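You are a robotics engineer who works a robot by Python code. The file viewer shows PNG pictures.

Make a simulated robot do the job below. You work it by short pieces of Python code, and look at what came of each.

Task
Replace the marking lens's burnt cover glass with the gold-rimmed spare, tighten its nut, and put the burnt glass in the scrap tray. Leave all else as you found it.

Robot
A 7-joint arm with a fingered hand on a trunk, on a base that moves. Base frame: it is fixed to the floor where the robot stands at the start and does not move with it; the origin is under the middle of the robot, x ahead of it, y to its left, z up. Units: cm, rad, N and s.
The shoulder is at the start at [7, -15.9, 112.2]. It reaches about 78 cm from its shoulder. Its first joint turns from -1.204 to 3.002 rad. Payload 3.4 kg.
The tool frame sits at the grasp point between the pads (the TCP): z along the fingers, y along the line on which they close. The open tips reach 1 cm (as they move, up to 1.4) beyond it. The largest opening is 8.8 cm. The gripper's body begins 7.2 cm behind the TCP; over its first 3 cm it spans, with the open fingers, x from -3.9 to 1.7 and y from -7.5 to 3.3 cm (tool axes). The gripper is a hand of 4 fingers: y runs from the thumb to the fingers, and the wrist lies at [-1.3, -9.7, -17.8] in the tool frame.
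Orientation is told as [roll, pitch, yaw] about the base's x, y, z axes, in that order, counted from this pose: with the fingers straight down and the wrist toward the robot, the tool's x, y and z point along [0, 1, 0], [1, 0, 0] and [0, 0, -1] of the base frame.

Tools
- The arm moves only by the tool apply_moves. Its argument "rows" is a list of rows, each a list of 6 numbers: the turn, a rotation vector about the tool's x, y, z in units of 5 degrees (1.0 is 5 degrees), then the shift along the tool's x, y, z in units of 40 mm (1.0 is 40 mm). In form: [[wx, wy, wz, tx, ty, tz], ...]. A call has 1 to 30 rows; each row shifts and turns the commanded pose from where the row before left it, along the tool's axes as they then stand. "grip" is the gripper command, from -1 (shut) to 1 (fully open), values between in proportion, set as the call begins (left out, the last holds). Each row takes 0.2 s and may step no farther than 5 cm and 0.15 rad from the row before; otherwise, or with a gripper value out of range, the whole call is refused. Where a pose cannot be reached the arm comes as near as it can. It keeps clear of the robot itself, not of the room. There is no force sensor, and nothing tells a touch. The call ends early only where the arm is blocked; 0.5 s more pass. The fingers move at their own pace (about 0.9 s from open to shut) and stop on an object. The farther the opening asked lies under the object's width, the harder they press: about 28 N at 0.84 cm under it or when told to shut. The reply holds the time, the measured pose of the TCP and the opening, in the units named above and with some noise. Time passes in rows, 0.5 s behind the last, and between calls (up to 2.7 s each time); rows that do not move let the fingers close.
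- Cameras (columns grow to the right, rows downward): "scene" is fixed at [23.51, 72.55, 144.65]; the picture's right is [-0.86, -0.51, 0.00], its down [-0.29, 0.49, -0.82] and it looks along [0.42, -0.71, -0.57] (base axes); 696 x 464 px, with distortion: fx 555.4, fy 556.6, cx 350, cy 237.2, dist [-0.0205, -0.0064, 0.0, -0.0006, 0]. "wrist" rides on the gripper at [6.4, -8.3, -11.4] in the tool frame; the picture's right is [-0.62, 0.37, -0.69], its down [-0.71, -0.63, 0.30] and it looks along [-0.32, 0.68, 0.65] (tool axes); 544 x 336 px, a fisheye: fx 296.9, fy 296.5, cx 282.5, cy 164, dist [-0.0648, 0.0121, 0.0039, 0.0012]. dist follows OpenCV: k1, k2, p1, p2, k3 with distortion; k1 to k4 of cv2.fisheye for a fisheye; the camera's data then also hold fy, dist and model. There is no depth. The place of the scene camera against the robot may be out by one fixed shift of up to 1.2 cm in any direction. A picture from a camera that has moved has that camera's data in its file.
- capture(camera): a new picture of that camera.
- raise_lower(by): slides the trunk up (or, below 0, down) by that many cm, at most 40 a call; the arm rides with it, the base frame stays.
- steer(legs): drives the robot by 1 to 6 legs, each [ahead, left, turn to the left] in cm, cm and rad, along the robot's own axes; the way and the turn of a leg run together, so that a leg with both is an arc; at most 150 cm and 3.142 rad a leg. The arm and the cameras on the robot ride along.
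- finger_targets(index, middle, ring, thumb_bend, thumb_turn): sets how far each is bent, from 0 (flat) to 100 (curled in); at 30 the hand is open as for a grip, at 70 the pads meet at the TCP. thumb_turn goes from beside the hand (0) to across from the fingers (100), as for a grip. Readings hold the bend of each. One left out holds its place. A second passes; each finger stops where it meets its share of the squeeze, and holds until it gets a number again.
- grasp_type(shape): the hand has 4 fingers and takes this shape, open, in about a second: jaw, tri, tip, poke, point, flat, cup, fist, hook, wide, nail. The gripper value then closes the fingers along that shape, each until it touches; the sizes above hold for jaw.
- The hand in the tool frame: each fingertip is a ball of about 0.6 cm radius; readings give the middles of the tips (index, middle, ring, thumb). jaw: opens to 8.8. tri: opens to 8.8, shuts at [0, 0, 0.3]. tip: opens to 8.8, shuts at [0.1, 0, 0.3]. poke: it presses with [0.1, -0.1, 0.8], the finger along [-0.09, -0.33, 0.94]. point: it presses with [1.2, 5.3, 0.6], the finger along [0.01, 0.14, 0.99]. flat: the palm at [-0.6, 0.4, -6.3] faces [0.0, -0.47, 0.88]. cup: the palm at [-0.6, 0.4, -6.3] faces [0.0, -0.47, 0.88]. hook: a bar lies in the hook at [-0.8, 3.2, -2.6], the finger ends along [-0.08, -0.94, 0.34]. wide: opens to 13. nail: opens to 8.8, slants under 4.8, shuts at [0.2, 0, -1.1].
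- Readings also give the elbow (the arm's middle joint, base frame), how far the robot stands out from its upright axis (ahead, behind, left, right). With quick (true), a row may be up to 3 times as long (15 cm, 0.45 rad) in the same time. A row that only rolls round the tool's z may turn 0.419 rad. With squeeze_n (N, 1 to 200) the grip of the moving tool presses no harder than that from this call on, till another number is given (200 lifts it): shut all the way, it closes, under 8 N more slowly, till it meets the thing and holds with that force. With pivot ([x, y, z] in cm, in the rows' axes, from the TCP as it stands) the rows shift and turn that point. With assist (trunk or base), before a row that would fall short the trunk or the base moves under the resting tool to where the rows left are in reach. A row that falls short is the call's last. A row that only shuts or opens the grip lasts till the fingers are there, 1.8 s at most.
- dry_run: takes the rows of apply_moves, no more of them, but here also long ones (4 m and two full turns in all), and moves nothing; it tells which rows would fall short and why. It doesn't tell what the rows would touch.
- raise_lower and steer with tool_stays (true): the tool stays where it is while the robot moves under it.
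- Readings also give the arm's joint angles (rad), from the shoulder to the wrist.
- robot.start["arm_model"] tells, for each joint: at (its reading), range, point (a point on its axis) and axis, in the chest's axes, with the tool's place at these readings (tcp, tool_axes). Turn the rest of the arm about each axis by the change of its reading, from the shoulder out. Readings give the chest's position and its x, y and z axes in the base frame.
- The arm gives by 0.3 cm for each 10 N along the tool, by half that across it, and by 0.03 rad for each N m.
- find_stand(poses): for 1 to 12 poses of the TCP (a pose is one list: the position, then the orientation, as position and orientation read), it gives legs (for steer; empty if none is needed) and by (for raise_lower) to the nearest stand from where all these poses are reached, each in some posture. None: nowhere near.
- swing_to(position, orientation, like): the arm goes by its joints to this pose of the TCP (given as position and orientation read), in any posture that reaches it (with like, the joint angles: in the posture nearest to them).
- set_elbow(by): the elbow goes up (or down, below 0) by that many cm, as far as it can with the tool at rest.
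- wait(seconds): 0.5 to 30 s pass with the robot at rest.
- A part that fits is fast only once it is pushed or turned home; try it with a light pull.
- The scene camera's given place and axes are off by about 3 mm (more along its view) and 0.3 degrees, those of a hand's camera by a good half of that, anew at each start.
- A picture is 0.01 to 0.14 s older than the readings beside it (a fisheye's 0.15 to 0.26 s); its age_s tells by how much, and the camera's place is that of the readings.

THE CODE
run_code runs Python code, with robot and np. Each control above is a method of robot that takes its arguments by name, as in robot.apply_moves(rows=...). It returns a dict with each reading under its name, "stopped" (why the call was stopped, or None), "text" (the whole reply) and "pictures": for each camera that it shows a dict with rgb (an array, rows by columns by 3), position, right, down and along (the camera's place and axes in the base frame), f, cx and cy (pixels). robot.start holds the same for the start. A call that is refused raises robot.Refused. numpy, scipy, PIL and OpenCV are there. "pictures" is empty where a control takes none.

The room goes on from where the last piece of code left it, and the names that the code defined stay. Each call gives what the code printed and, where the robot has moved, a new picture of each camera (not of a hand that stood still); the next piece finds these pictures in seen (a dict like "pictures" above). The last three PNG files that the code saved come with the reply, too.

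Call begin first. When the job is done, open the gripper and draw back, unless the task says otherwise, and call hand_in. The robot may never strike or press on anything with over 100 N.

Request:
begin()

```text
The code runs in /workdir/runs/start0.
time_s: 0.0
position: [40.6, -44.54, 111.13]
orientation: [0.0, 0.0, 0.001]
opening: 8.78
shape: jaw
bend: [30.0, 30.0, 30.0, 30.0, 97.0]
fingertips: [[0.5, 4.92, 0.22], [-0.88, 5.03, 0.35], [-2.3, 4.95, -0.02], [0.02, -4.96, 0.15]]
joint angles: [2.96, 0.211, -0.878, 1.714, 0.693, -0.84, -1.288]
elbow: [13.47, -23.97, 138.24]
trunk travel left (down, up): [-74.4, 9.6]
robot x, y, heading: [-0.02, -0.05, 0.001]
stands out: [47.1, 22.5, 22.2, 50.8]
chest position: [0.03, -0.07, 112.18]
chest axes: [[1.0, 0.0, -0.0001], [0.0, 1.0, 0.0015], [0.0001, -0.0015, 1.0]]
at 0 s; pictures: scene, wrist
```

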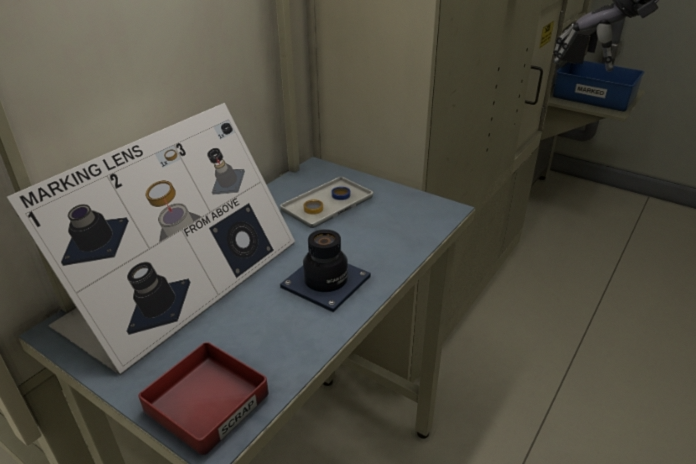

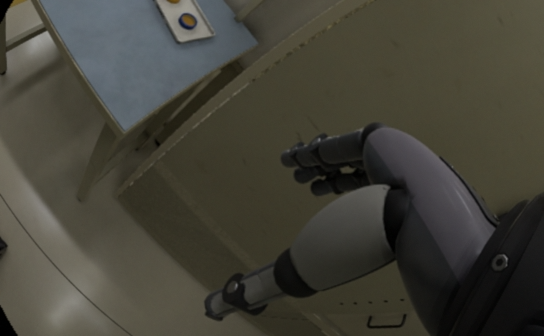

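```python
from PIL import Image
import cv2
st=robot.start
print(st.keys())
print(st['arm_model'])
for k,v in st['pictures'].items():
    print(k,{a:b for a,b in v.items() if a!='rgb'})
im=st['pictures']['scene']['rgb']
def crop(im,x0,y0,x1,y1,s,name):
    c=Image.fromarray(im[y0:y1,x0:x1]).resize(((x1-x0)*s,(y1-y0)*s),Image.BICUBIC)
    c.save(name)
crop(im,0,90,310,380,4,'a.png')
crop(im,260,160,400,320,7,'b.png')
```

```text
dict_keys(['stopped', 'text', 'time_s', 'position', 'orientation', 'opening', 'shape', 'bend', 'fingertips', 'joint angles', 'elbow', 'trunk travel left (down, up)', 'robot x, y, heading', 'stands out', 'chest position', 'chest axes', 'pictures', 'arm_model'])
{'at': [2.9606, 0.21188, -0.87842, 1.71356, 0.69202, -0.8395, -1.28805], 'range': [[-1.15192, 2.96706], [-0.40143, 2.56563], [-2.56563, 2.56563], [0.03491, 2.51327], [-2.86234, 2.86234], [-2.00713, 2.00713], [-3.00197, 3.00197]], 'point': [[6.98, -9.05, 0.04], [6.98, -15.71, 0.05], [8.46, -17.47, 8.12], [13.61, -23.71, 26.18], [19.66, -31.3, 24.98], [30.95, -45.52, 16.89], [34.26, -45.53, 12.5]], 'axis': [[0.0, -1.0, 0.0015], [0.9837, -0.0003, -0.1798], [0.1758, -0.2089, 0.962], [0.7813, 0.6241, -0.0073], [0.5677, -0.7156, -0.407], [-0.767, -0.2802, -0.5773], [0.6017, -0.0016, -0.7987]], 'slides': [False, False, False, False, False, False, False], 'tcp': [40.63, -44.3, -0.89], 'tool_axes': [[0.0, 1.0, -0.002], [1.0, 0.0, -0.0001], [-0.0001, -0.002, -1.0]]}
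scene {'position': array([ 23.51,  72.55, 144.65]), 'right': array([-0.8581, -0.5134,  0.    ]), 'down': array([-0.2909,  0.4863, -0.824 ]), 'along': array([ 0.423 , -0.7071, -0.5666]), 'f': 555.4, 'cx': 350.0, 'cy': 237.2, 'fy': 556.6, 'dist': array([-0.0205, -0.0064,  0.    , -0.0006,  0.    ]), 'model': 'radial', 'age_s': 0.081}
wrist {'position': array([ 32.34, -38.17, 122.47]), 'right': array([ 0.3681, -0.6211,  0.6919]), 'down': array([-0.6304, -0.7137, -0.3054]), 'along': array([ 0.6835, -0.3237, -0.6542]), 'f': 296.9, 'cx': 282.5, 'cy': 164.0, 'fy': 296.5, 'dist': array([-0.0648,  0.0121,  0.0039,  0.0012]), 'model': 'fisheye', 'age_s': 0.251}
at 0 s; pictures: a.png, b.png
```

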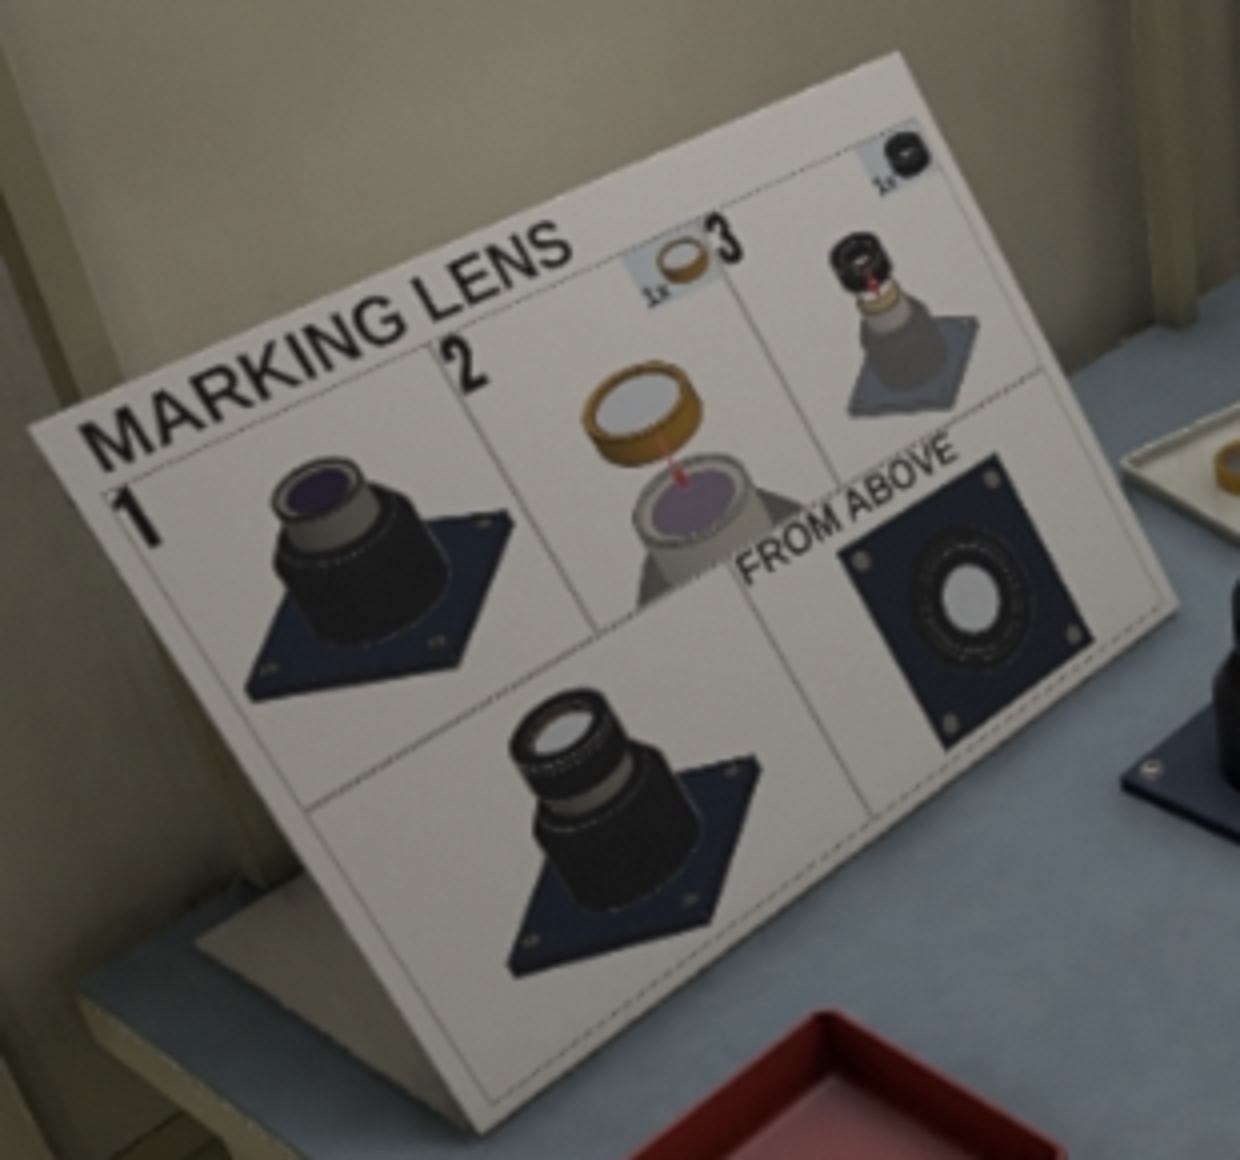

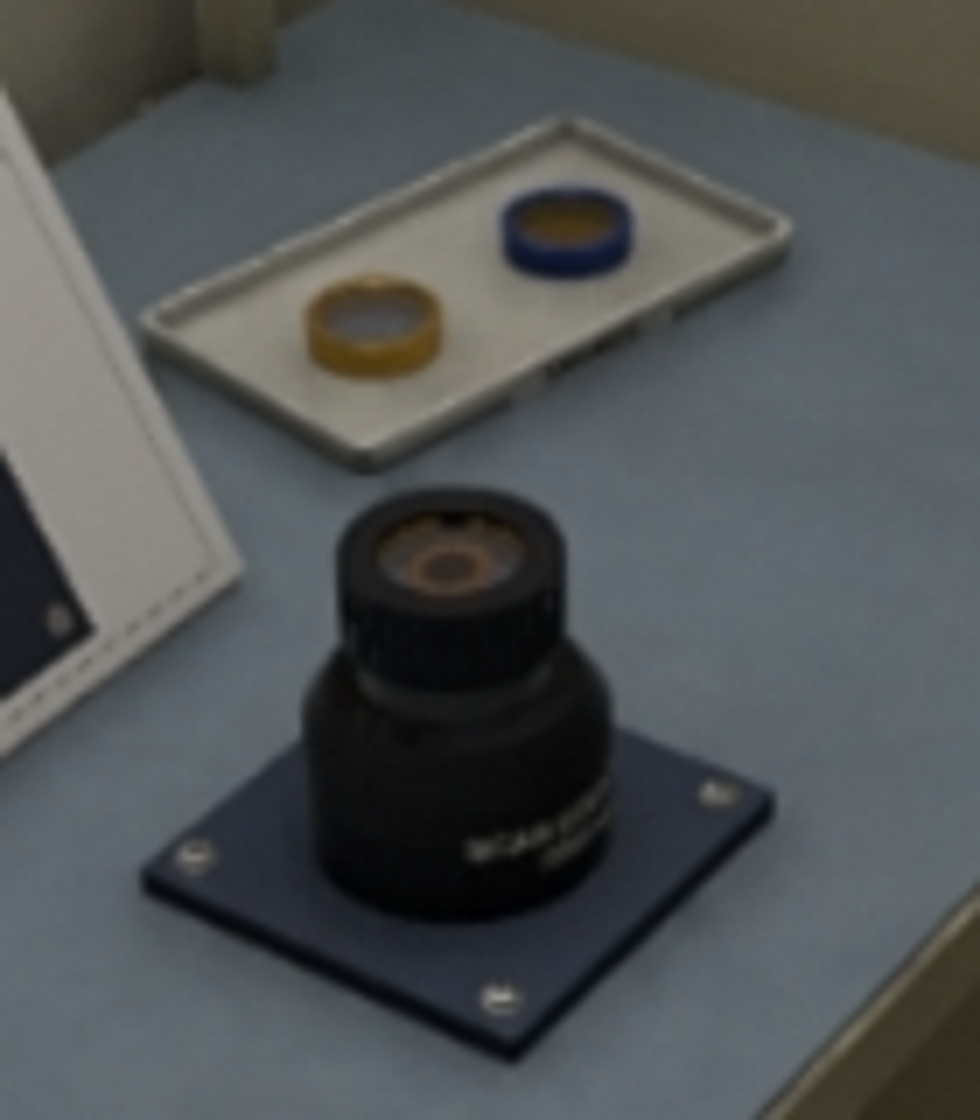

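```python
from scipy.spatial.transform import Rotation as Rot
np.set_printoptions(precision=3,suppress=True,linewidth=150)
def Kof(c): return np.array([[c['f'],0,c['cx']],[0,c.get('fy',c['f']),c['cy']],[0,0,1.]])
def Rof(c): return np.array([c['right'],c['down'],c['along']],float)
def ray(c,u,v):
    p=np.array([[[u,v]]],float)
    if c['model']=='fisheye':
        n=cv2.fisheye.undistortPoints(p,Kof(c),np.array(c['dist'],float).reshape(4,1))[0,0]
    else:
        n=cv2.undistortPoints(p,Kof(c),np.array(c['dist'],float))[0,0]
    d=Rof(c).T@np.array([n[0],n[1],1]); return np.array(c['position'],float),d/np.linalg.norm(d)
def proj(c,P):
    P=np.atleast_2d(np.array(P,float)); q=(P-c['position'])@Rof(c).T
    if c['model']=='fisheye':
        r=np.hypot(q[:,0],q[:,1]); th=np.arctan2(r,q[:,2]); k=c['dist']
        td=th*(1+k[0]*th**2+k[1]*th**4+k[2]*th**6+k[3]*th**8)
        s=td/np.maximum(r,1e-9)
        return np.c_[c['f']*q[:,0]*s+c['cx'],c['fy']*q[:,1]*s+c['cy']]
    o,_=cv2.projectPoints(q.reshape(-1,1,3),np.zeros(3),np.zeros(3),Kof(c),np.array(c['dist'],float))
    return o[:,0]
def onz(c,u,v,z):
    o,d=ray(c,u,v); return o+d*(z-o[2])/d[2]
def tri(*rs):
    A=np.zeros((3,3));b=np.zeros(3)
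    for o,d in rs:
        M=np.eye(3)-np.outer(d,d);A+=M;b+=M@o
    p=np.linalg.solve(A,b)
    return p,[round(float(np.linalg.norm(np.cross(p-o,d))),2) for o,d in rs]
S0=st['pictures']['scene'];W0=st['pictures']['wrist']
print(tri(ray(S0,341,191.5),ray(W0,188,21)))
print(tri(ray(S0,474,208),ray(W0,123,131)))
print(tri(ray(S0,314,157),ray(W0,257,43)))
crop(W0['rgb'],0,0,300,200,4,'a.png')
```

```text
(array([ 82.13 , -21.278,  81.406]), [0.16, 0.16])
(array([ 54.1  , -32.157,  80.068]), [0.16, 0.16])
(array([ 98.719, -34.758,  80.299]), [0.27, 0.27])
at 0 s; pictures: a.png
```

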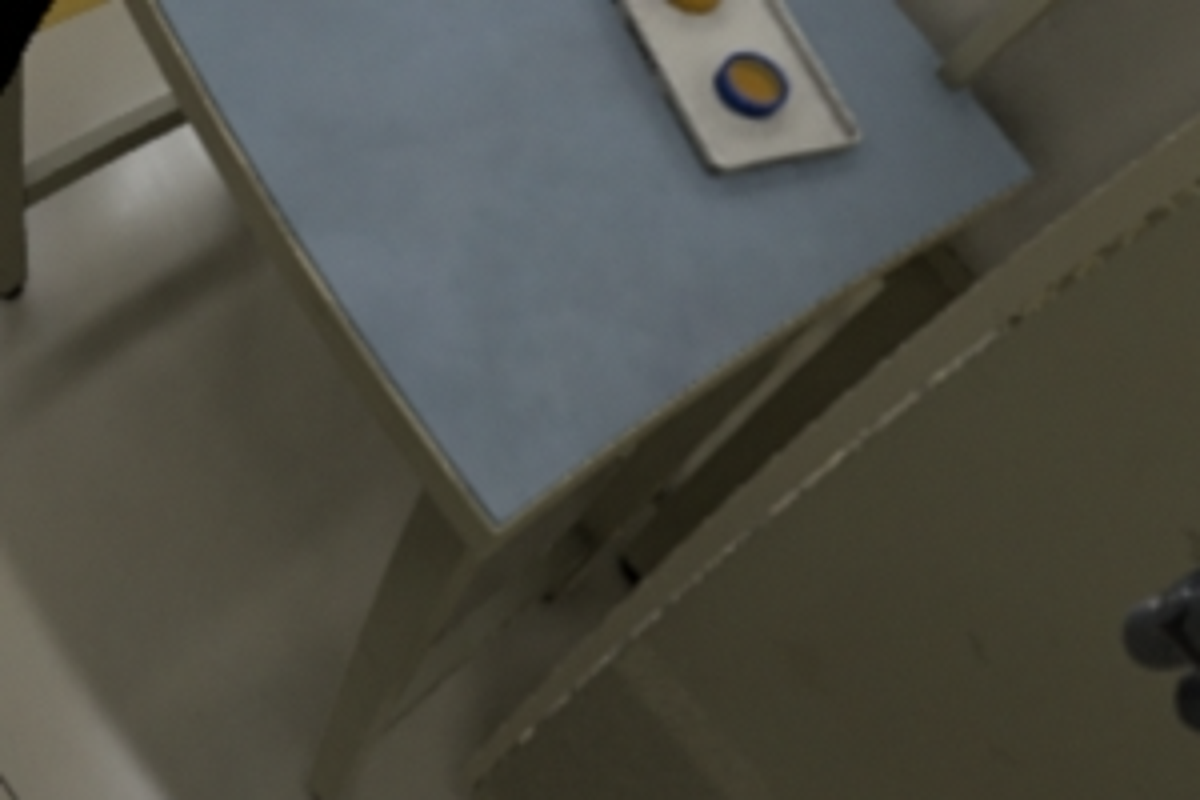

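```python
zt=80.1
def cb(x,y): return 260+(x+.5)/7-.5,160+(y+.5)/7-.5
for n,(u,v),z in [('plate L',cb(143,878),zt+.7),('plate F',cb(515,1045),zt+.7),('plate R',cb(775,795),zt+.7),('gold',cb(374,312),zt+1.4),('blue',cb(567,218),zt+1.4),
  ('tray1',cb(143,322),zt+1),('tray2',cb(368,458),zt+1),('tray3',cb(793,228),zt+1),('tray4',cb(567,120),zt+1),
  ('card bl',(120,373),zt),('card br',(294,242),zt),('card back',(49,326),zt),('tbl',(20,334),zt),('tbl front',(232,463),zt),('tbl c',(474,208),zt),
  ('scrap1',(207,343),zt+3.5),('scrap2',(267,379),zt+3.5),('scrap3',(200,440),zt+3.5),('scrap4',(139,394),zt+3.5),('scrap3b',(202,454),zt)]:
    print(n,onz(S0,u,v,z))
c=(onz(S0,*cb(143,878),zt+.7)+onz(S0,*cb(775,795),zt+.7))/2
print(c)
for z in np.arange(86,93,.5): print(z,onz(S0,*cb(452,548),z), np.linalg.norm(onz(S0,*cb(337,548),z)-onz(S0,*cb(567,548),z)))
print(np.linalg.norm(onz(S0,*cb(305,320),81.4)-onz(S0,*cb(443,320),81.4)))
for z in (100,105,110): print(onz(S0,7,196,z),onz(S0,224,103,z))
```

```text
plate L [74.217 12.385 80.8  ]
plate F [62.575 12.86  80.8  ]
plate R [61.92   1.012 80.8  ]
gold [ 84.194 -13.062  81.5  ]
blue [ 82.104 -21.204  81.5  ]
tray1 [90.476 -9.372 81.1  ]
tray2 [80.031 -6.551 81.1  ]
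tray3 [ 75.789 -25.036  81.1  ]
tray4 [ 86.014 -27.53   81.1  ]
card bl [83.021 41.107 80.1  ]
card br [80.556 -0.712 80.1  ]
card back [101.482  40.318  80.1  ]
tbl [103.926  44.013  80.1  ]
tbl front [58.382 43.974 80.1  ]
tbl c [ 53.904 -31.981  80.1  ]
scrap1 [73.201 31.872 83.6  ]
scrap2 [61.008 32.772 83.6  ]
scrap3 [62.132 45.123 83.6  ]
scrap4 [74.503 44.029 83.6  ]
scrap3b [62.628 45.001 80.1  ]
[68.068  6.698 80.8  ]
86.0 [71.313  2.011 86.   ] 6.112866351716914
86.5 [70.906  2.612 86.5  ] 6.060753254089314
87.0 [70.498  3.214 87.   ] 6.008640156461738
87.5 [70.091  3.815 87.5  ] 5.956527058834136
88.0 [69.683  4.417 88.   ] 5.9044139612065365
88.5 [69.275  5.018 88.5  ] 5.852300863578948
89.0 [68.868  5.619 89.   ] 5.8001877659513665
89.5 [68.46   6.221 89.5  ] 5.748074668323759
90.0 [68.053  6.822 90.   ] 5.695961570696164
90.5 [67.645  7.423 90.5  ] 5.6438484730685605
91.0 [67.238  8.025 91.   ] 5.591735375440965
91.5 [66.83   8.626 91.5  ] 5.53962227781337
92.0 [66.423  9.227 92.   ] 5.487509180185782
92.5 [66.015  9.829 92.5  ] 5.435396082558188
4.323233318141676
[110.042  35.086 100.   ] [107.132 -13.455 100.   ]
[100.352  39.281 105.   ] [ 97.768  -3.824 105.   ]
[ 90.662  43.477 110.   ] [ 88.404   5.807 110.   ]
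at 0 s; pictures: none, as the robot has not moved
```

```python
AM=st['arm_model']
q0=np.array(AM['at']);PT=np.array(AM['point']);AX=np.array(AM['axis']);AX/=np.linalg.norm(AX,axis=1)[:,None]
RNG=np.array(AM['range']);T0=np.array(AM['tcp']);RT0=np.array(AM['tool_axes']).T
def fk(q,pts=False):
    R=np.eye(3);t=np.zeros(3);P=[];A=[]
    for i in range(7):
        P.append(R@PT[i]+t);A.append(R@AX[i])
        Ri=Rot.from_rotvec(AX[i]*(q[i]-q0[i])).as_matrix()
        t=R@(PT[i]-Ri@PT[i])+t;R=R@Ri
    if pts: return R@T0+t,R@RT0,np.array(P),np.array(A)
    return R@T0+t,R@RT0
RB=np.array([[0,1,0],[1,0,0],[0,0,-1.]]).T
def Rori(o): return Rot.from_euler('xyz',o).as_matrix()@RB
def ik(p,R,q,it=60):
    q=q.copy()
    for _ in range(it):
        pp,RR,P,A=fk(q,True)
        e=np.r_[(p-pp)/30,Rot.from_matrix(R@RR.T).as_rotvec()]
        if np.linalg.norm(e)<1e-4:break
        J=np.r_[np.cross(A,pp-P).T/30,A.T]
        mid=RNG.mean(1);half=(RNG[:,1]-RNG[:,0])/2
        g=-((q-mid)/half)**5*0.1
        Jp=J.T@np.linalg.inv(J@J.T+1e-3*np.eye(6))
        dq=Jp@e+(np.eye(7)-Jp@J)@g*(_<it-15)
        dq*=min(1,0.3/np.abs(dq).max())
        q=np.clip(q+dq,RNG[:,0],RNG[:,1])
    return q,np.linalg.norm(e)
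rng=np.random.default_rng(0)
for rel in [(46,-13,88.5-121.8),(46,-13,88.5-112.2),(50,-25,88.5-121.8),(55,-13,88.5-121.8)]:
  print(rel)
  for yaw in np.radians(np.arange(-90,181,30)):
    sols=[]
    for k in range(8):
        q,e=ik(np.array(rel,float),Rori([0,0,yaw]),rng.uniform(RNG[:,0],RNG[:,1]) if k>1 else (q0 if k==0 else np.array([.5,.5,0,1.2,0,0,0])))
        if e<2e-3: sols.append((np.min(np.minimum(q-RNG[:,0],RNG[:,1]-q)),q))
    sols.sort(key=lambda s:-s[0])
    if sols: print('  ',round(np.degrees(yaw)),len(sols),round(sols[0][0],2),sols[0][1],fk(sols[0][1],True)[2][3])
    else: print('  ',round(np.degrees(yaw)),'none')
print(robot.find_stand(poses=[[68,6.7,88.5,0,0,y] for y in (-.5,0,.8,1.5)]+[[84.2,-13,81,0,0,0],[67.7,38.5,83,0,0,.5]]))
```

```text
(46, -13, -33.3)
   -90 4 0.41 [ 1.992  0.008  0.403  1.668  1.891  1.089 -0.332] [ 33.589 -14.813   9.099]
   -60 3 0.62 [ 1.915  0.315  0.609  1.895  1.247  1.221 -0.468] [ 33.281 -22.82    7.008]
   -30 5 0.46 [ 1.684  0.719  0.891  2.057  0.711  1.298 -0.973] [ 29.542 -32.473   0.841]
   0 6 0.41 [ 1.016  1.041  1.647  2.108  0.485  1.131 -1.832] [ 21.19  -38.424  -8.48 ]
   30 6 0.48 [ 0.8    1.112  1.928  2.028 -2.317 -0.816  0.511] [ 18.286 -39.618  -9.5  ]
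   60 4 0.67 [ 1.226  1.109  1.484  1.846 -1.57  -0.624 -0.426] [ 21.017 -39.497  -5.22 ]
   90 6 0.9 [ 1.684  0.884  0.899  1.611 -0.712 -0.709 -1.436] [ 26.516 -35.929   0.508]
   120 4 0.93 [ 1.651  0.703  0.904  1.375 -0.611 -1.078 -1.907] [ 29.826 -32.102   0.145]
   150 4 0.49 [ 1.798  0.326  0.461  1.196 -0.249 -1.262 -2.507] [ 33.77  -23.47    3.621]
   180 3 0.47 [1.629 0.379 0.861 1.138 2.318 1.537 0.504] [ 33.83  -24.058  -0.237]
(46, -13, -23.700000000000003)
   -90 6 0.6 [ 2.192  0.194  0.576  1.793  1.879  1.322 -0.407] [ 30.93  -19.572  14.269]
   -60 7 0.44 [ 2.391  0.041  0.378  2.023  1.695  0.904 -0.615] [ 28.023 -15.786  18.702]
   -30 5 0.32 [ 2.354  0.391  0.457  2.191  1.129  0.935 -0.83 ] [ 27.457 -25.182  16.833]
   0 6 0.27 [ 1.085  1.09   1.882  2.244  0.734  1.333 -1.966] [ 20.941 -39.276  -6.303]
   30 5 0.35 [ 2.503  0.36   0.066  2.161 -0.599  0.191 -0.155] [ 24.908 -25.38   19.436]
   60 4 0.54 [ 2.153  1.015  0.66   1.973 -1.098 -0.489 -0.508] [ 21.778 -38.551   7.118]
   90 5 0.78 [ 1.886  0.985  0.971  1.737 -0.797 -0.887 -1.23 ] [ 24.037 -37.723   3.939]
   120 5 0.84 [ 1.95   0.737  0.8    1.507 -0.512 -1.171 -1.827] [ 28.238 -32.986   6.402]
   150 2 0.55 [ 2.06   0.356  0.432  1.339 -0.205 -1.371 -2.449] [ 31.713 -24.33   10.281]
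   180 5 0.38 [ 1.91   0.398  0.759  1.285 -0.662 -1.615 -2.62 ] [ 32.7   -24.742   6.948]
(50, -25, -33.3)
   -90 5 0.49 [ 2.012  0.086  0.097  1.567  1.968  0.853 -0.618] [ 33.413 -17.839   9.404]
   -60 4 0.72 [ 1.85   0.728  0.665  1.79   1.02   1.201 -0.815] [ 28.791 -33.016   3.981]
   -30 7 0.61 [ 0.864  1.105  1.902  1.905  0.525  1.261 -1.665] [ 18.957 -39.515  -8.921]
   0 3 0.63 [ 2.157  0.378 -0.086  1.884 -0.295  0.383 -0.097] [ 30.136 -26.25   12.026]
   30 5 0.78 [ 2.067  0.945  0.324  1.731 -1.066 -0.085 -0.284] [ 23.321 -37.848   5.846]
   60 5 1.03 [ 1.733  1.073  0.816  1.483 -0.64  -0.599 -1.286] [ 22.275 -39.299   0.603]
   90 4 0.99 [ 1.649  0.897  0.852  1.187 -0.466 -1.021 -1.828] [ 26.186 -36.245  -0.3  ]
   120 3 0.61 [ 1.574  0.684  0.844  0.887 -0.479 -1.393 -2.248] [ 30.004 -31.752  -1.745]
   150 3 0.28 [ 1.575  0.442  0.585  0.677 -0.411 -1.608 -2.72 ] [ 32.946 -26.261  -2.213]
   180 4 0.27 [ 1.527 -0.134 -0.848  0.723  0.737 -1.669  2.736] [ 34.882 -14.12   -3.063]
(55, -13, -33.3)
   -90 5 0.49 [ 1.752  0.087  0.597  1.172  1.783  1.32  -0.619] [ 34.954 -16.54    2.777]
   -60 5 0.7 [ 1.77   0.297  0.732  1.481  1.298  1.218 -0.795] [ 34.167 -22.071   3.381]
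   -30 4 0.84 [ 1.661  0.582  0.94   1.677  0.86   1.122 -1.179] [ 31.658 -29.177   0.605]
   0 2 0.78 [ 1.936  0.484  0.499  1.733  0.729  0.546 -1.245] [ 31.59  -27.522   6.797]
   30 4 0.88 [ 1.939  0.548  0.447  1.636  0.791  0.109 -1.803] [ 30.773 -29.236   6.502]
   60 4 1.11 [ 1.634  0.761  0.942  1.405 -0.794 -0.49  -0.937] [ 28.888 -33.336  -0.211]
   90 6 1.02 [ 1.532  0.622  1.043  1.068 -0.56  -0.953 -1.594] [ 31.07  -30.019  -2.311]
   120 5 0.56 [ 1.582  0.181  0.285  0.594  0.221 -1.401 -2.295] [ 34.669 -19.968  -2.379]
   150 none
   180 none
{'stopped': None, 'text': 'legs: [[22.5, 15.0, 0.0]]\nby: -20.0', 'legs': [[22.5, 15.0, 0.0]], 'by': -20.0, 'pictures': {}}
at 0 s; pictures: scene, wrist
```

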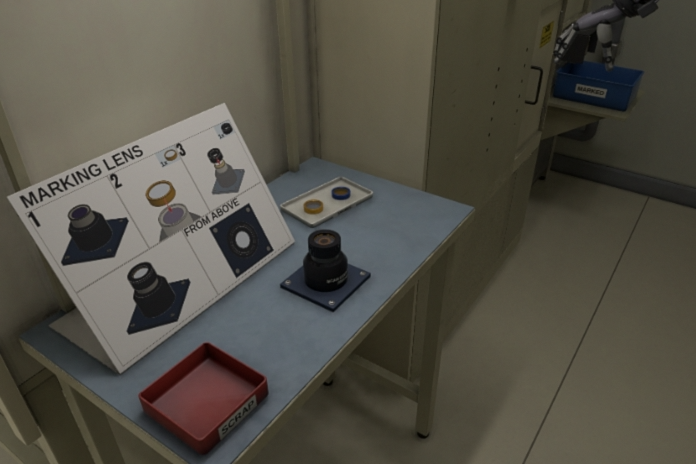

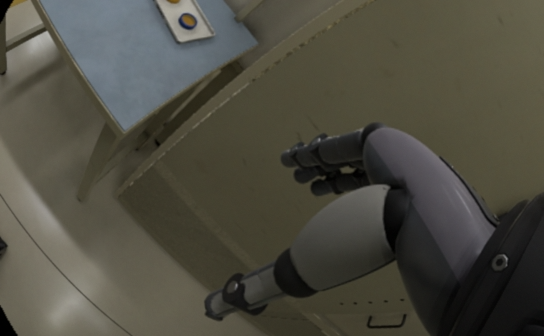

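```python
last=st
def show(r,keys=('time_s','position','orientation','opening','bend','joint angles','elbow','robot x, y, heading','stopped')):
    print({k:r.get(k) for k in keys})
r=robot.steer(legs=[[0,25,0],[18,0,0]]);last=r
print(r['text'])
```

```text
time_s: 3.3
position: [58.76, -19.98, 111.08]
orientation: [0.0, 0.002, 0.003]
opening: 8.78
shape: jaw
bend: [30.0, 30.0, 30.0, 30.0, 97.0]
fingertips: [[0.5, 4.92, 0.22], [-0.88, 5.03, 0.35], [-2.3, 4.95, -0.02], [0.02, -4.96, 0.15]]
joint angles: [2.96, 0.213, -0.878, 1.712, 0.691, -0.841, -1.288]
elbow: [31.35, 0.29, 138.02]
trunk travel left (down, up): [-74.4, 9.6]
robot x, y, heading: [17.89, 24.54, -0.002]
stands out: [47.1, 23.3, 24.8, 50.8]
chest position: [18.06, 24.45, 112.09]
chest axes: [[1.0, 0.0014, -0.0009], [-0.0014, 1.0, 0.0016], [0.0009, -0.0016, 1.0]]
at 3 s; pictures: scene, wrist
```

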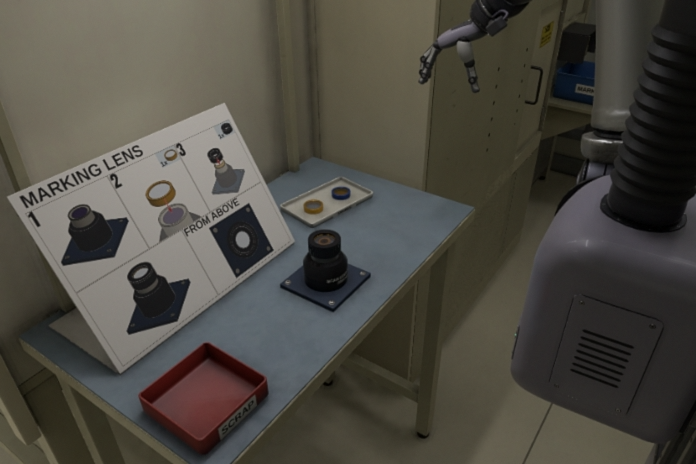

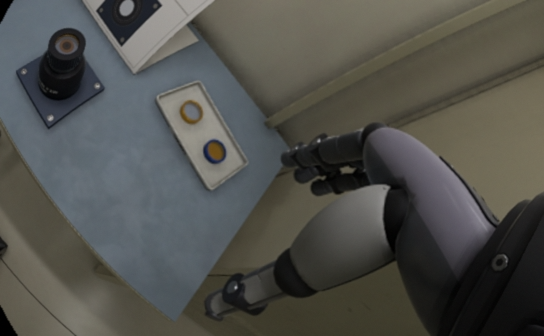

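```python
import pickle
def pose(r=None):
    r=r or last
    return np.array(r['position'],float),Rori(r['orientation'])
def mkrows(p0,R0,p1,R1,step=2.5,astep=0.12,n=None):
    rv=Rot.from_matrix(R0.T@R1).as_rotvec()
    if n is None: n=int(max(1,np.ceil(np.linalg.norm(p1-p0)/step),np.ceil(np.linalg.norm(rv)/astep)))
    rows=[];R=R0.copy();dR=Rot.from_rotvec(rv/n).as_matrix()
    for i in range(n):
        rows.append(list(rv/n/np.radians(5))+list(R.T@((p1-p0)/n)/4));R=R@dR
    return [[float(x) for x in r] for r in rows]
cmd=list(pose())
def go(p=None,o=None,step=2.5,astep=0.12,n=None,meas=False,hold=0,**kw):
    global last,cmd
    p0,R0=pose() if meas else cmd
    p1=p0 if p is None else np.array(p,float)
    R1=R0 if o is None else (o if np.ndim(o)==2 else Rori([0,0,o] if np.isscalar(o) else o))
    rows=mkrows(p0,R0,p1,R1,step,astep,n)+[[0]*6]*hold
    for i in range(0,len(rows),30):
        last=robot.apply_moves(rows=rows[i:i+30],**kw)
        if last['stopped']:
            print('STOPPED',last['stopped']);cmd=list(pose());return last
    cmd=[p1,R1]
    return last
def brief(r=None):
    r=r or last
    print('t',r['time_s'],'p',r['position'],'o',r['orientation'],'open',r['opening'],'bend',r['bend'],'q',r['joint angles'],r['stopped'] or '')
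views={}
def cap(name=None,cam='wrist'):
    c=robot.capture(camera=cam)['pictures'][cam]
    if name: views[name]=c
    return c
views['w1']=seen['wrist']
last=robot.grasp_type(shape='tri');print(last['text'])
go([66,4,103],0.5);print(last['text'])
```

```text
time_s: 4.2
position: [58.83, -19.94, 111.07]
orientation: [0.0, 0.0, 0.003]
opening: 8.62
shape: tri
bend: [31.0, 30.0, 91.0, 30.0, 97.0]
fingertips: [[0.63, 4.92, 0.27], [-0.72, 5.1, 0.25], [-2.17, -0.57, -4.14], [0.02, -4.96, 0.15]]
joint angles: [2.96, 0.213, -0.88, 1.712, 0.691, -0.841, -1.288]
elbow: [31.35, 0.29, 138.02]
trunk travel left (down, up): [-74.4, 9.6]
robot x, y, heading: [17.9, 24.54, -0.002]
stands out: [47.0, 23.2, 24.8, 50.8]
chest position: [17.95, 24.43, 112.15]
chest axes: [[1.0, 0.0013, -0.0001], [-0.0013, 1.0, 0.0015], [0.0001, -0.0015, 1.0]]
time_s: 7.4
position: [66.06, 4.02, 103.3]
orientation: [-0.002, 0.002, 0.498]
opening: 8.62
shape: tri
bend: [31.0, 30.0, 95.0, 30.0, 97.0]
fingertips: [[0.63, 4.92, 0.27], [-0.72, 5.1, 0.25], [-2.05, -0.6, -4.65], [0.02, -4.96, 0.15]]
joint angles: [2.756, -0.183, -0.476, 1.998, 1.269, -0.822, -1.726]
elbow: [37.92, 12.71, 137.24]
joints allow a turn about the tool's z of: [0.175, -2.967]
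trunk travel left (down, up): [-74.4, 9.6]
robot x, y, heading: [17.9, 24.54, -0.002]
stands out: [54.3, 23.2, 24.8, 31.5]
chest position: [18.11, 24.51, 112.06]
chest axes: [[1.0, 0.0013, -0.0005], [-0.0013, 1.0, 0.0008], [0.0005, -0.0008, 1.0]]
at 7 s; pictures: scene, wrist
```

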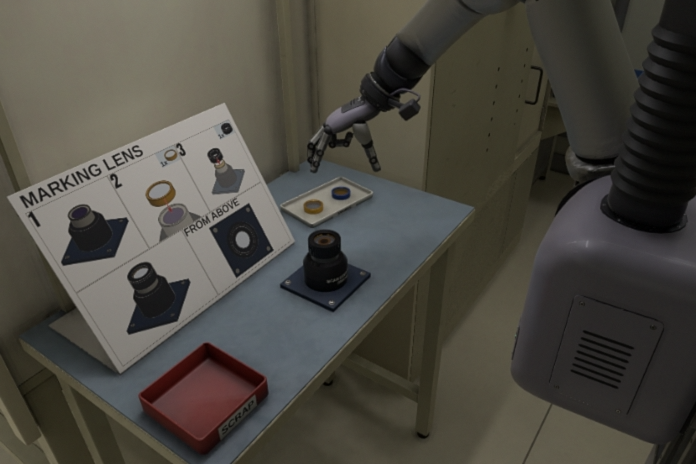

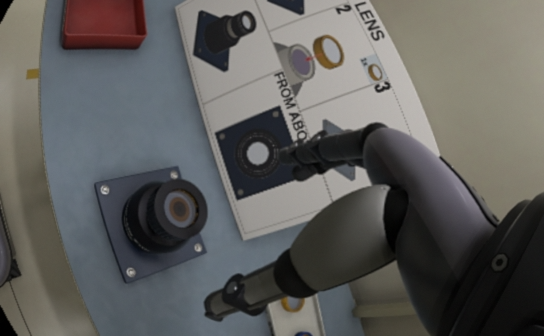

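```python
views['w2']=seen['wrist']
last=robot.set_elbow(by=-15);print(last['text'])
cmd=[np.array([66,4,103.]),Rori([0,0,.5])]
go([67,6,96],0.5);brief()
cap('w3')
def zoom(c,P,half=60,s=8,name='z.png',marks=None,gain=1.0,gamma=1.0):
    u,v=proj(c,P)[0] if len(P)==3 else P
    H,W=c['rgb'].shape[:2]
    x0=int(np.clip(u-half,0,W-2*half));y0=int(np.clip(v-half,0,H-2*half))
    im=cv2.resize(c['rgb'][y0:y0+2*half,x0:x0+2*half],None,fx=s,fy=s,interpolation=cv2.INTER_CUBIC)
    im=(np.clip((im/255.*gain),0,1)**gamma*255).astype(np.uint8)
    for m in (marks or []):
        for q in proj(c,m):
            cv2.circle(im,(int((q[0]-x0+.5)*s),int((q[1]-y0+.5)*s)),1,(0,255,0),-1)
    if name: Image.fromarray(im).save(name); print(name,'origin',x0,y0,'scale',s)
    return im
def circ(c,r,n=60,z=None):
    t=np.linspace(0,2*np.pi,n,endpoint=False)
    return np.c_[c[0]+r*np.cos(t),c[1]+r*np.sin(t),np.full(n,c[2] if z is None else z)]
zoom(views['w3'],[68.1,6.7,87],80,6,'a.png',gamma=.6)
zoom(views['w2'],[68.1,6.7,87],80,6,'b.png',gamma=.6)
```

```text
time_s: 9.9
position: [65.99, 3.99, 103.33]
orientation: [0.001, 0.002, 0.496]
opening: 8.62
shape: tri
bend: [31.0, 30.0, 95.0, 30.0, 97.0]
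fingertips: [[0.63, 4.92, 0.27], [-0.72, 5.1, 0.25], [-2.05, -0.6, -4.65], [0.02, -4.96, 0.15]]
joint angles: [2.936, 0.77, 0.113, 2.0, -0.77, -0.51, -0.159]
elbow: [32.07, -10.57, 131.56]
out of reach, approached as far as the arm can: row 1
trunk travel left (down, up): [-74.4, 9.6]
robot x, y, heading: [17.9, 24.54, -0.002]
stands out: [54.3, 23.2, 24.8, 42.7]
chest position: [18.08, 24.47, 112.06]
chest axes: [[1.0, 0.0013, -0.0003], [-0.0013, 1.0, 0.0012], [0.0003, -0.0012, 1.0]]
t 11.0 p [67.11, 6.06, 96.36] o [0.0, 0.001, 0.498] open 8.62 bend [31.0, 30.0, 95.0, 30.0, 97.0] q [2.716, 0.663, 0.106, 2.026, -0.808, -0.244, -0.103] 
a.png origin 116 145 scale 6
b.png origin 84 132 scale 6
at 11 s; pictures: scene, wrist, a.png, b.png
```

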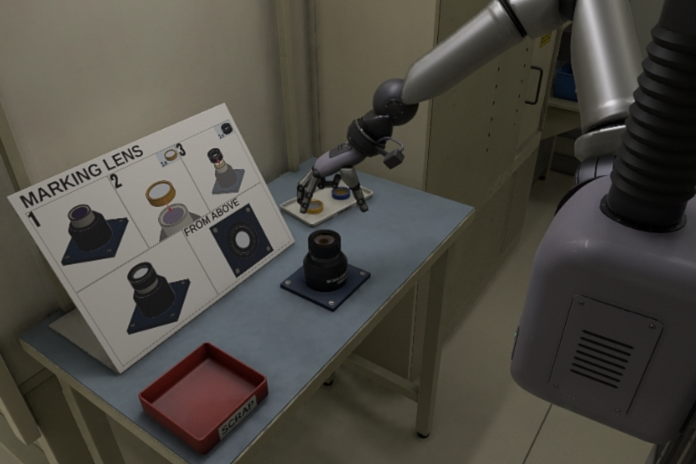

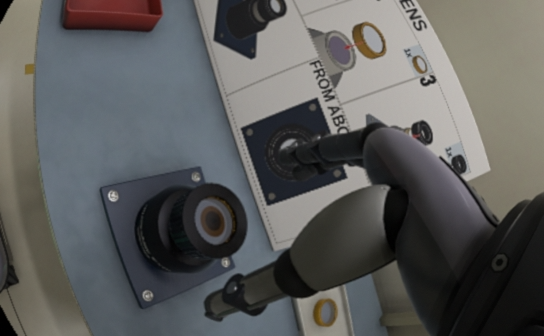

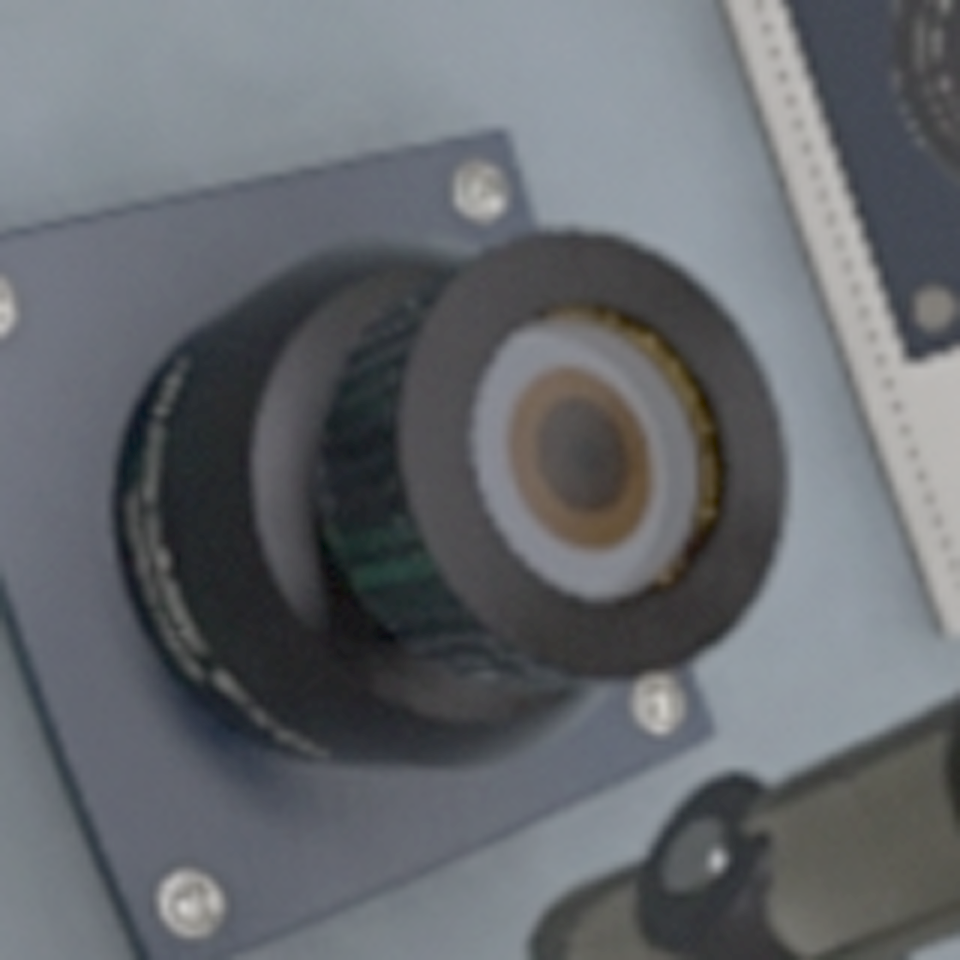

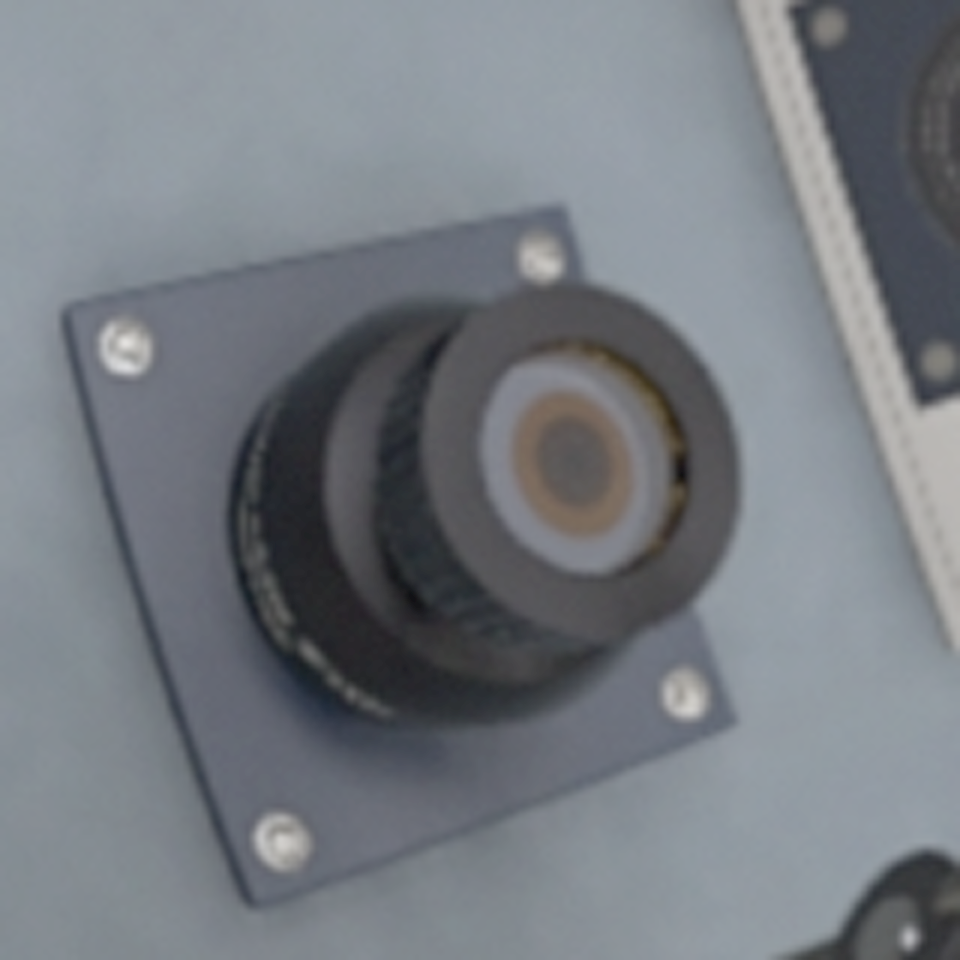

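```python
last=robot.raise_lower(by=7,tool_stays=True);brief()
cmd=list(pose())
for i,(y,p) in enumerate([(0.0,[68,6.7,96]),(-0.5,[68,6.7,96]),(1.0,[68,6.7,96]),(1.5,[68,6.7,96]),(2.0,[68,6.7,96])]):
    go(p,y,astep=.14,hold=2);brief();print(last['elbow'],last.get("joints allow a turn about the tool's z of"))
    cap('n%d'%i)
ims=[zoom(views['n%d'%i],[68.1,6.7,85],90,3,None,gamma=.6) for i in range(5)]
Image.fromarray(np.vstack([np.hstack(ims[:3]),np.hstack(ims[3:]+[ims[0]*0])])).save('a.png')
```

```text
t 12.7 p [67.04, 6.02, 96.11] o [0.002, 0.001, 0.495] open 8.62 bend [31.0, 30.0, 95.0, 30.0, 97.0] q [2.508, 0.599, 0.07, 2.012, -1.077, -0.016, 0.143] 
t 14.4 p [68.13, 6.68, 96.15] o [0.004, -0.006, 0.0] open 8.62 bend [31.0, 30.0, 95.0, 30.0, 97.0] q [2.489, -0.017, -0.122, 2.086, -0.476, 0.272, 0.447] 
[44.14, 8.84, 139.55] [0.349, -3.665]
t 16.9 p [68.12, 6.71, 96.16] o [0.009, -0.001, -0.498] open 8.62 bend [31.0, 30.0, 95.0, 30.0, 97.0] q [2.489, -0.077, 0.007, 2.068, 1.08, 0.305, -0.569] 
[44.26, 11.07, 139.65] [0.0, -4.014]
t 20.6 p [68.0, 6.92, 96.1] o [-0.001, 0.0, 1.004] open 8.62 bend [31.0, 30.0, 95.0, 30.0, 97.0] q [2.358, 0.735, 0.253, 1.778, -0.129, -0.426, -1.304] 
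[41.76, -9.41, 132.29] [1.571, -2.443]
t 22.1 p [67.99, 6.88, 96.29] o [0.002, -0.002, 1.504] open 8.62 bend [31.0, 30.0, 95.0, 30.0, 97.0] q [2.173, 0.738, 0.438, 1.525, -0.187, -0.86, -1.669] 
[44.0, -9.16, 129.19] [2.094, -2.094]
t 23.4 p [68.07, 6.67, 96.16] o [0.0, -0.005, 2.005] open 8.62 bend [31.0, 30.0, 95.0, 30.0, 97.0] q [2.012, 0.628, 0.564, 1.269, -0.251, -1.248, -2.014] 
[47.39, -6.02, 127.28] [2.443, -1.571]
at 23 s; pictures: scene, wrist, a.png
```

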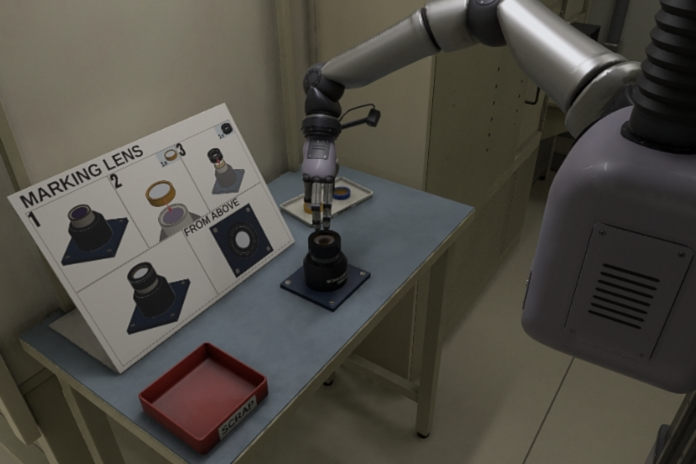

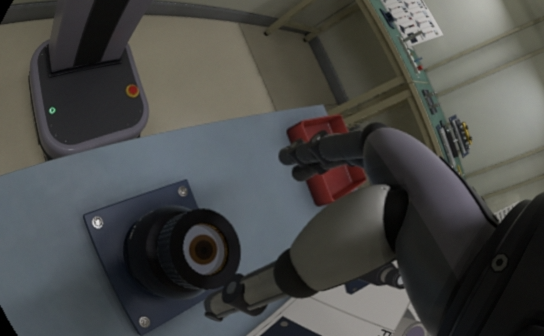

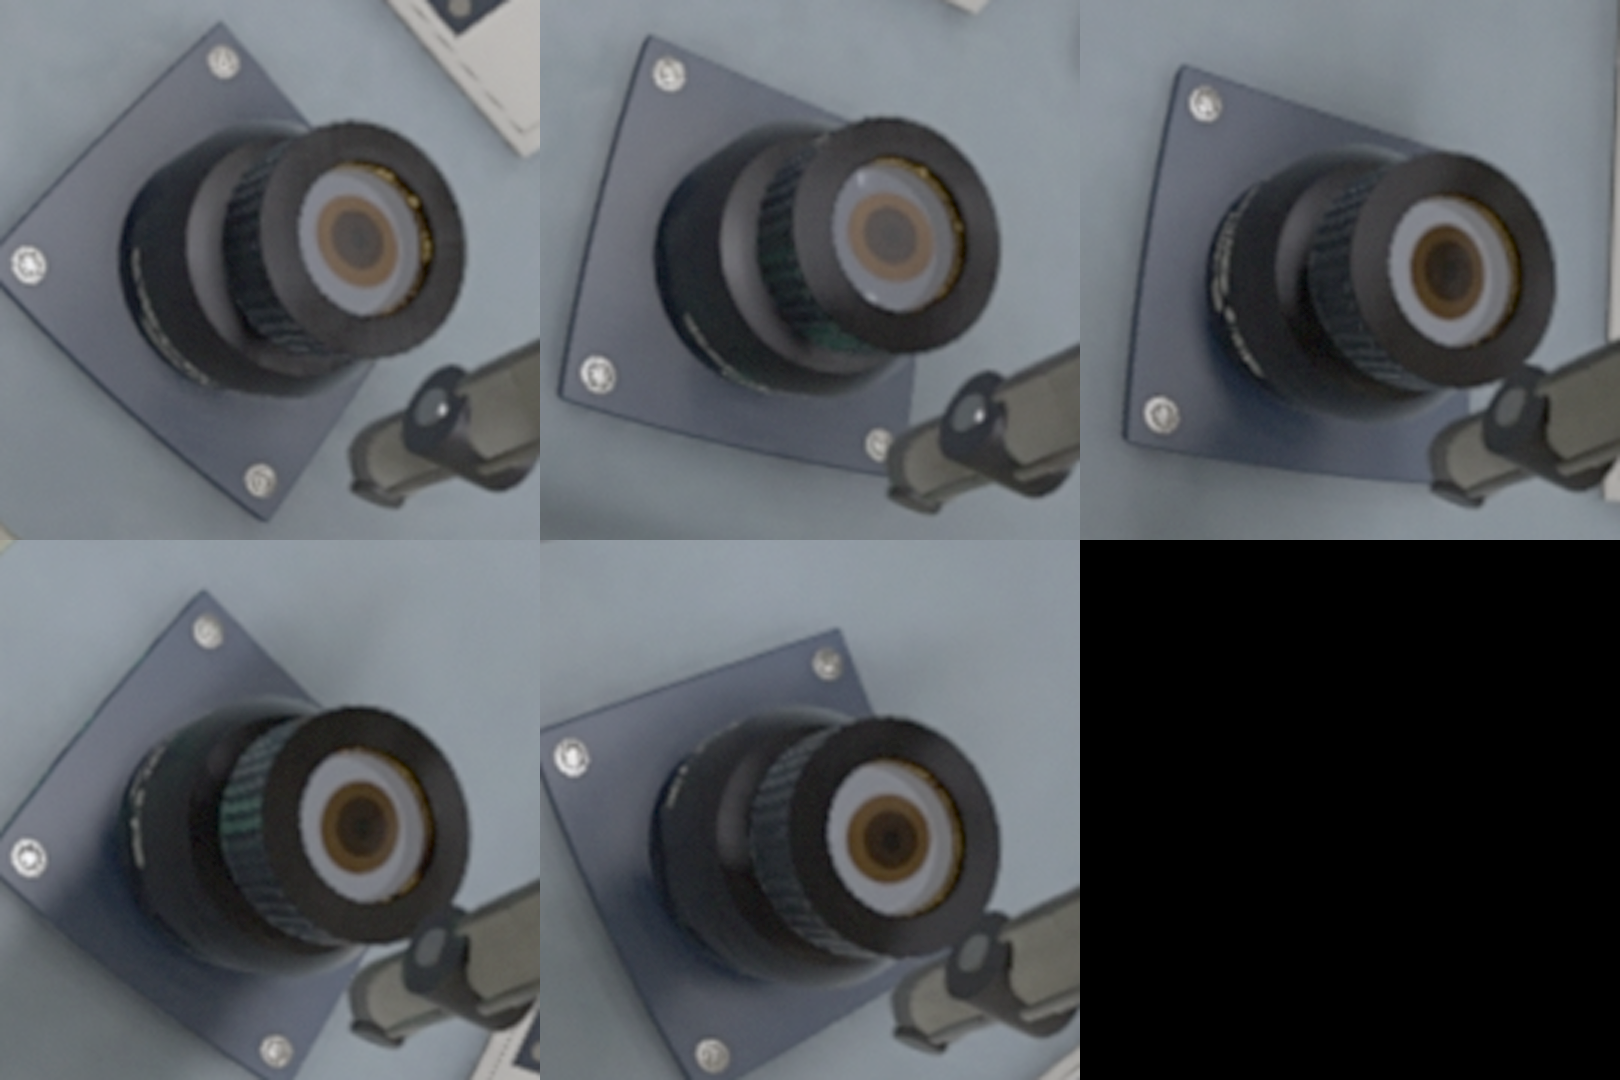

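```python
from scipy.optimize import least_squares
def org(c,P,half):
    u,v=proj(c,P)[0];H,W=c['rgb'].shape[:2]
    return int(np.clip(u-half,0,W-2*half)),int(np.clip(v-half,0,H-2*half))
def px(name,x,y):
    if name[0]=='n':
        i=int(name[1]);x0,y0=org(views[name],[68.1,6.7,85],90);x-=540*(i%3);y-=540*(i//3);s=3
    else:
        x0,y0={'w3':(116,145),'w2':(84,132)}[name];s=6
    return np.array([x0+(x+.5)/s-.5,y0+(y+.5)/s-.5])
raw={'n0':[(222,62),(29,265),(260,481)],'n1':[(668,74),(598,374),(879,444)],'n2':[(1205,104),(1162,414)],'n3':[(207,631),(29,858),(276,1051)],'n4':[(827,663),(571,757),(711,1055)],
 'w3':[(480,190),(190,903),(658,704)],'w2':[(541,257),(126,347),(281,842),(684,695)]}
burn={'n0':(357,240),'n1':(890,237),'n2':(1447,272),'n3':(359,827),'n4':(888,839),'w3':(580,457),'w2':(573,463)}
scr0=np.array([[73,11.3,81],[63.5,11.7,81],[63,2,81],[72.7,1.7,81]])
obs=[]
for n,l in raw.items():
    for xy in l:
        p=px(n,*xy);P=onz(views[n],*p,81);k=np.argmin(np.linalg.norm(scr0-P,axis=1));obs.append((n,k,p))
    obs.append((n,4,px(n,*burn[n])))
def adj(c,x):
    c=dict(c);R=Rof(c);c['position']=c['position']+R.T@x[:3]
    R2=Rot.from_rotvec(x[3:6]).as_matrix()@R
    c['right'],c['down'],c['along']=R2;return c
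def res(x,free=True):
    P=x[6:].reshape(-1,3);o=[]
    for n,k,p in obs:o+=list(proj(adj(views[n],x[:6]),P[k])[0]-p)
    return np.r_[o,x[:3]/(.15 if free else 1e-4)*.7,x[3:6]/(.003 if free else 1e-6)*.7]
for free in (False,True):
    s=least_squares(res,np.r_[np.zeros(6),scr0.ravel(),68,6.7,89.5],args=(free,))
    print(s.x[:6],s.x[6:].reshape(-1,3),s.x[6:18].reshape(-1,3).mean(0),np.sqrt(np.mean(s.fun**2)))
    print(s.fun)
CAL=s.x[:6]
```

```text
[-0. -0.  0. -0.  0. -0.] [[73.853 11.209 80.837]
 [64.199 11.73  80.621]
 [63.68   1.873 80.262]
 [73.963  1.355 79.682]
 [68.886  6.511 88.735]] [68.924  6.541 80.351] 1.1968966336862905
[-0.124  0.29   0.487  0.049  0.019 -1.174  0.326 -0.599 -0.723  0.024  0.055 -1.445 -1.408 -2.588 -1.479 -3.123 -0.87   0.261 -0.934  0.36  -1.059
 -0.243 -0.032 -0.282 -0.697 -0.317 -0.241 -0.132 -1.079 -0.637  0.452 -0.68  -0.183 -2.487 -1.598 -0.157 -1.85  -2.983  1.853  0.414  2.332  1.462
  1.524 -0.849  4.06   0.871 -1.333 -0.121 -0.47   0.419 -0.362  0.046 -0.656 -1.262 -0.664  0.227 -0.008 -0.024  0.003 -0.006  0.002 -0.003]
[-0.142 -0.15  -0.049  0.002  0.002  0.   ] [[73.991 11.384 80.37 ]
 [64.132 11.911 80.096]
 [63.583  1.893 79.77 ]
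 [74.017  1.353 79.104]
 [68.885  6.617 88.398]] [68.931  6.635 79.835] 1.0197389036871507
[-0.213  0.358  0.006  0.737 -0.395 -0.48  -0.33   0.313 -1.257  0.465 -0.541 -0.313 -1.801 -1.445 -2.284 -1.527 -0.596  0.585 -0.684  0.512 -0.703
 -0.003  0.634  0.208  0.061 -0.001 -0.045 -0.173 -0.081 -0.205  1.377  0.136  0.926 -1.736 -0.832  0.036 -0.318 -1.994  2.176  0.505  2.052  1.964
  0.951 -0.296  3.754  1.459 -0.67  -0.112 -0.467  0.834 -0.268  0.683 -0.644 -0.68  -0.389  0.697 -0.661 -0.698 -0.229  0.507  0.404  0.033]
at 23 s; pictures: none, as the robot has not moved
```

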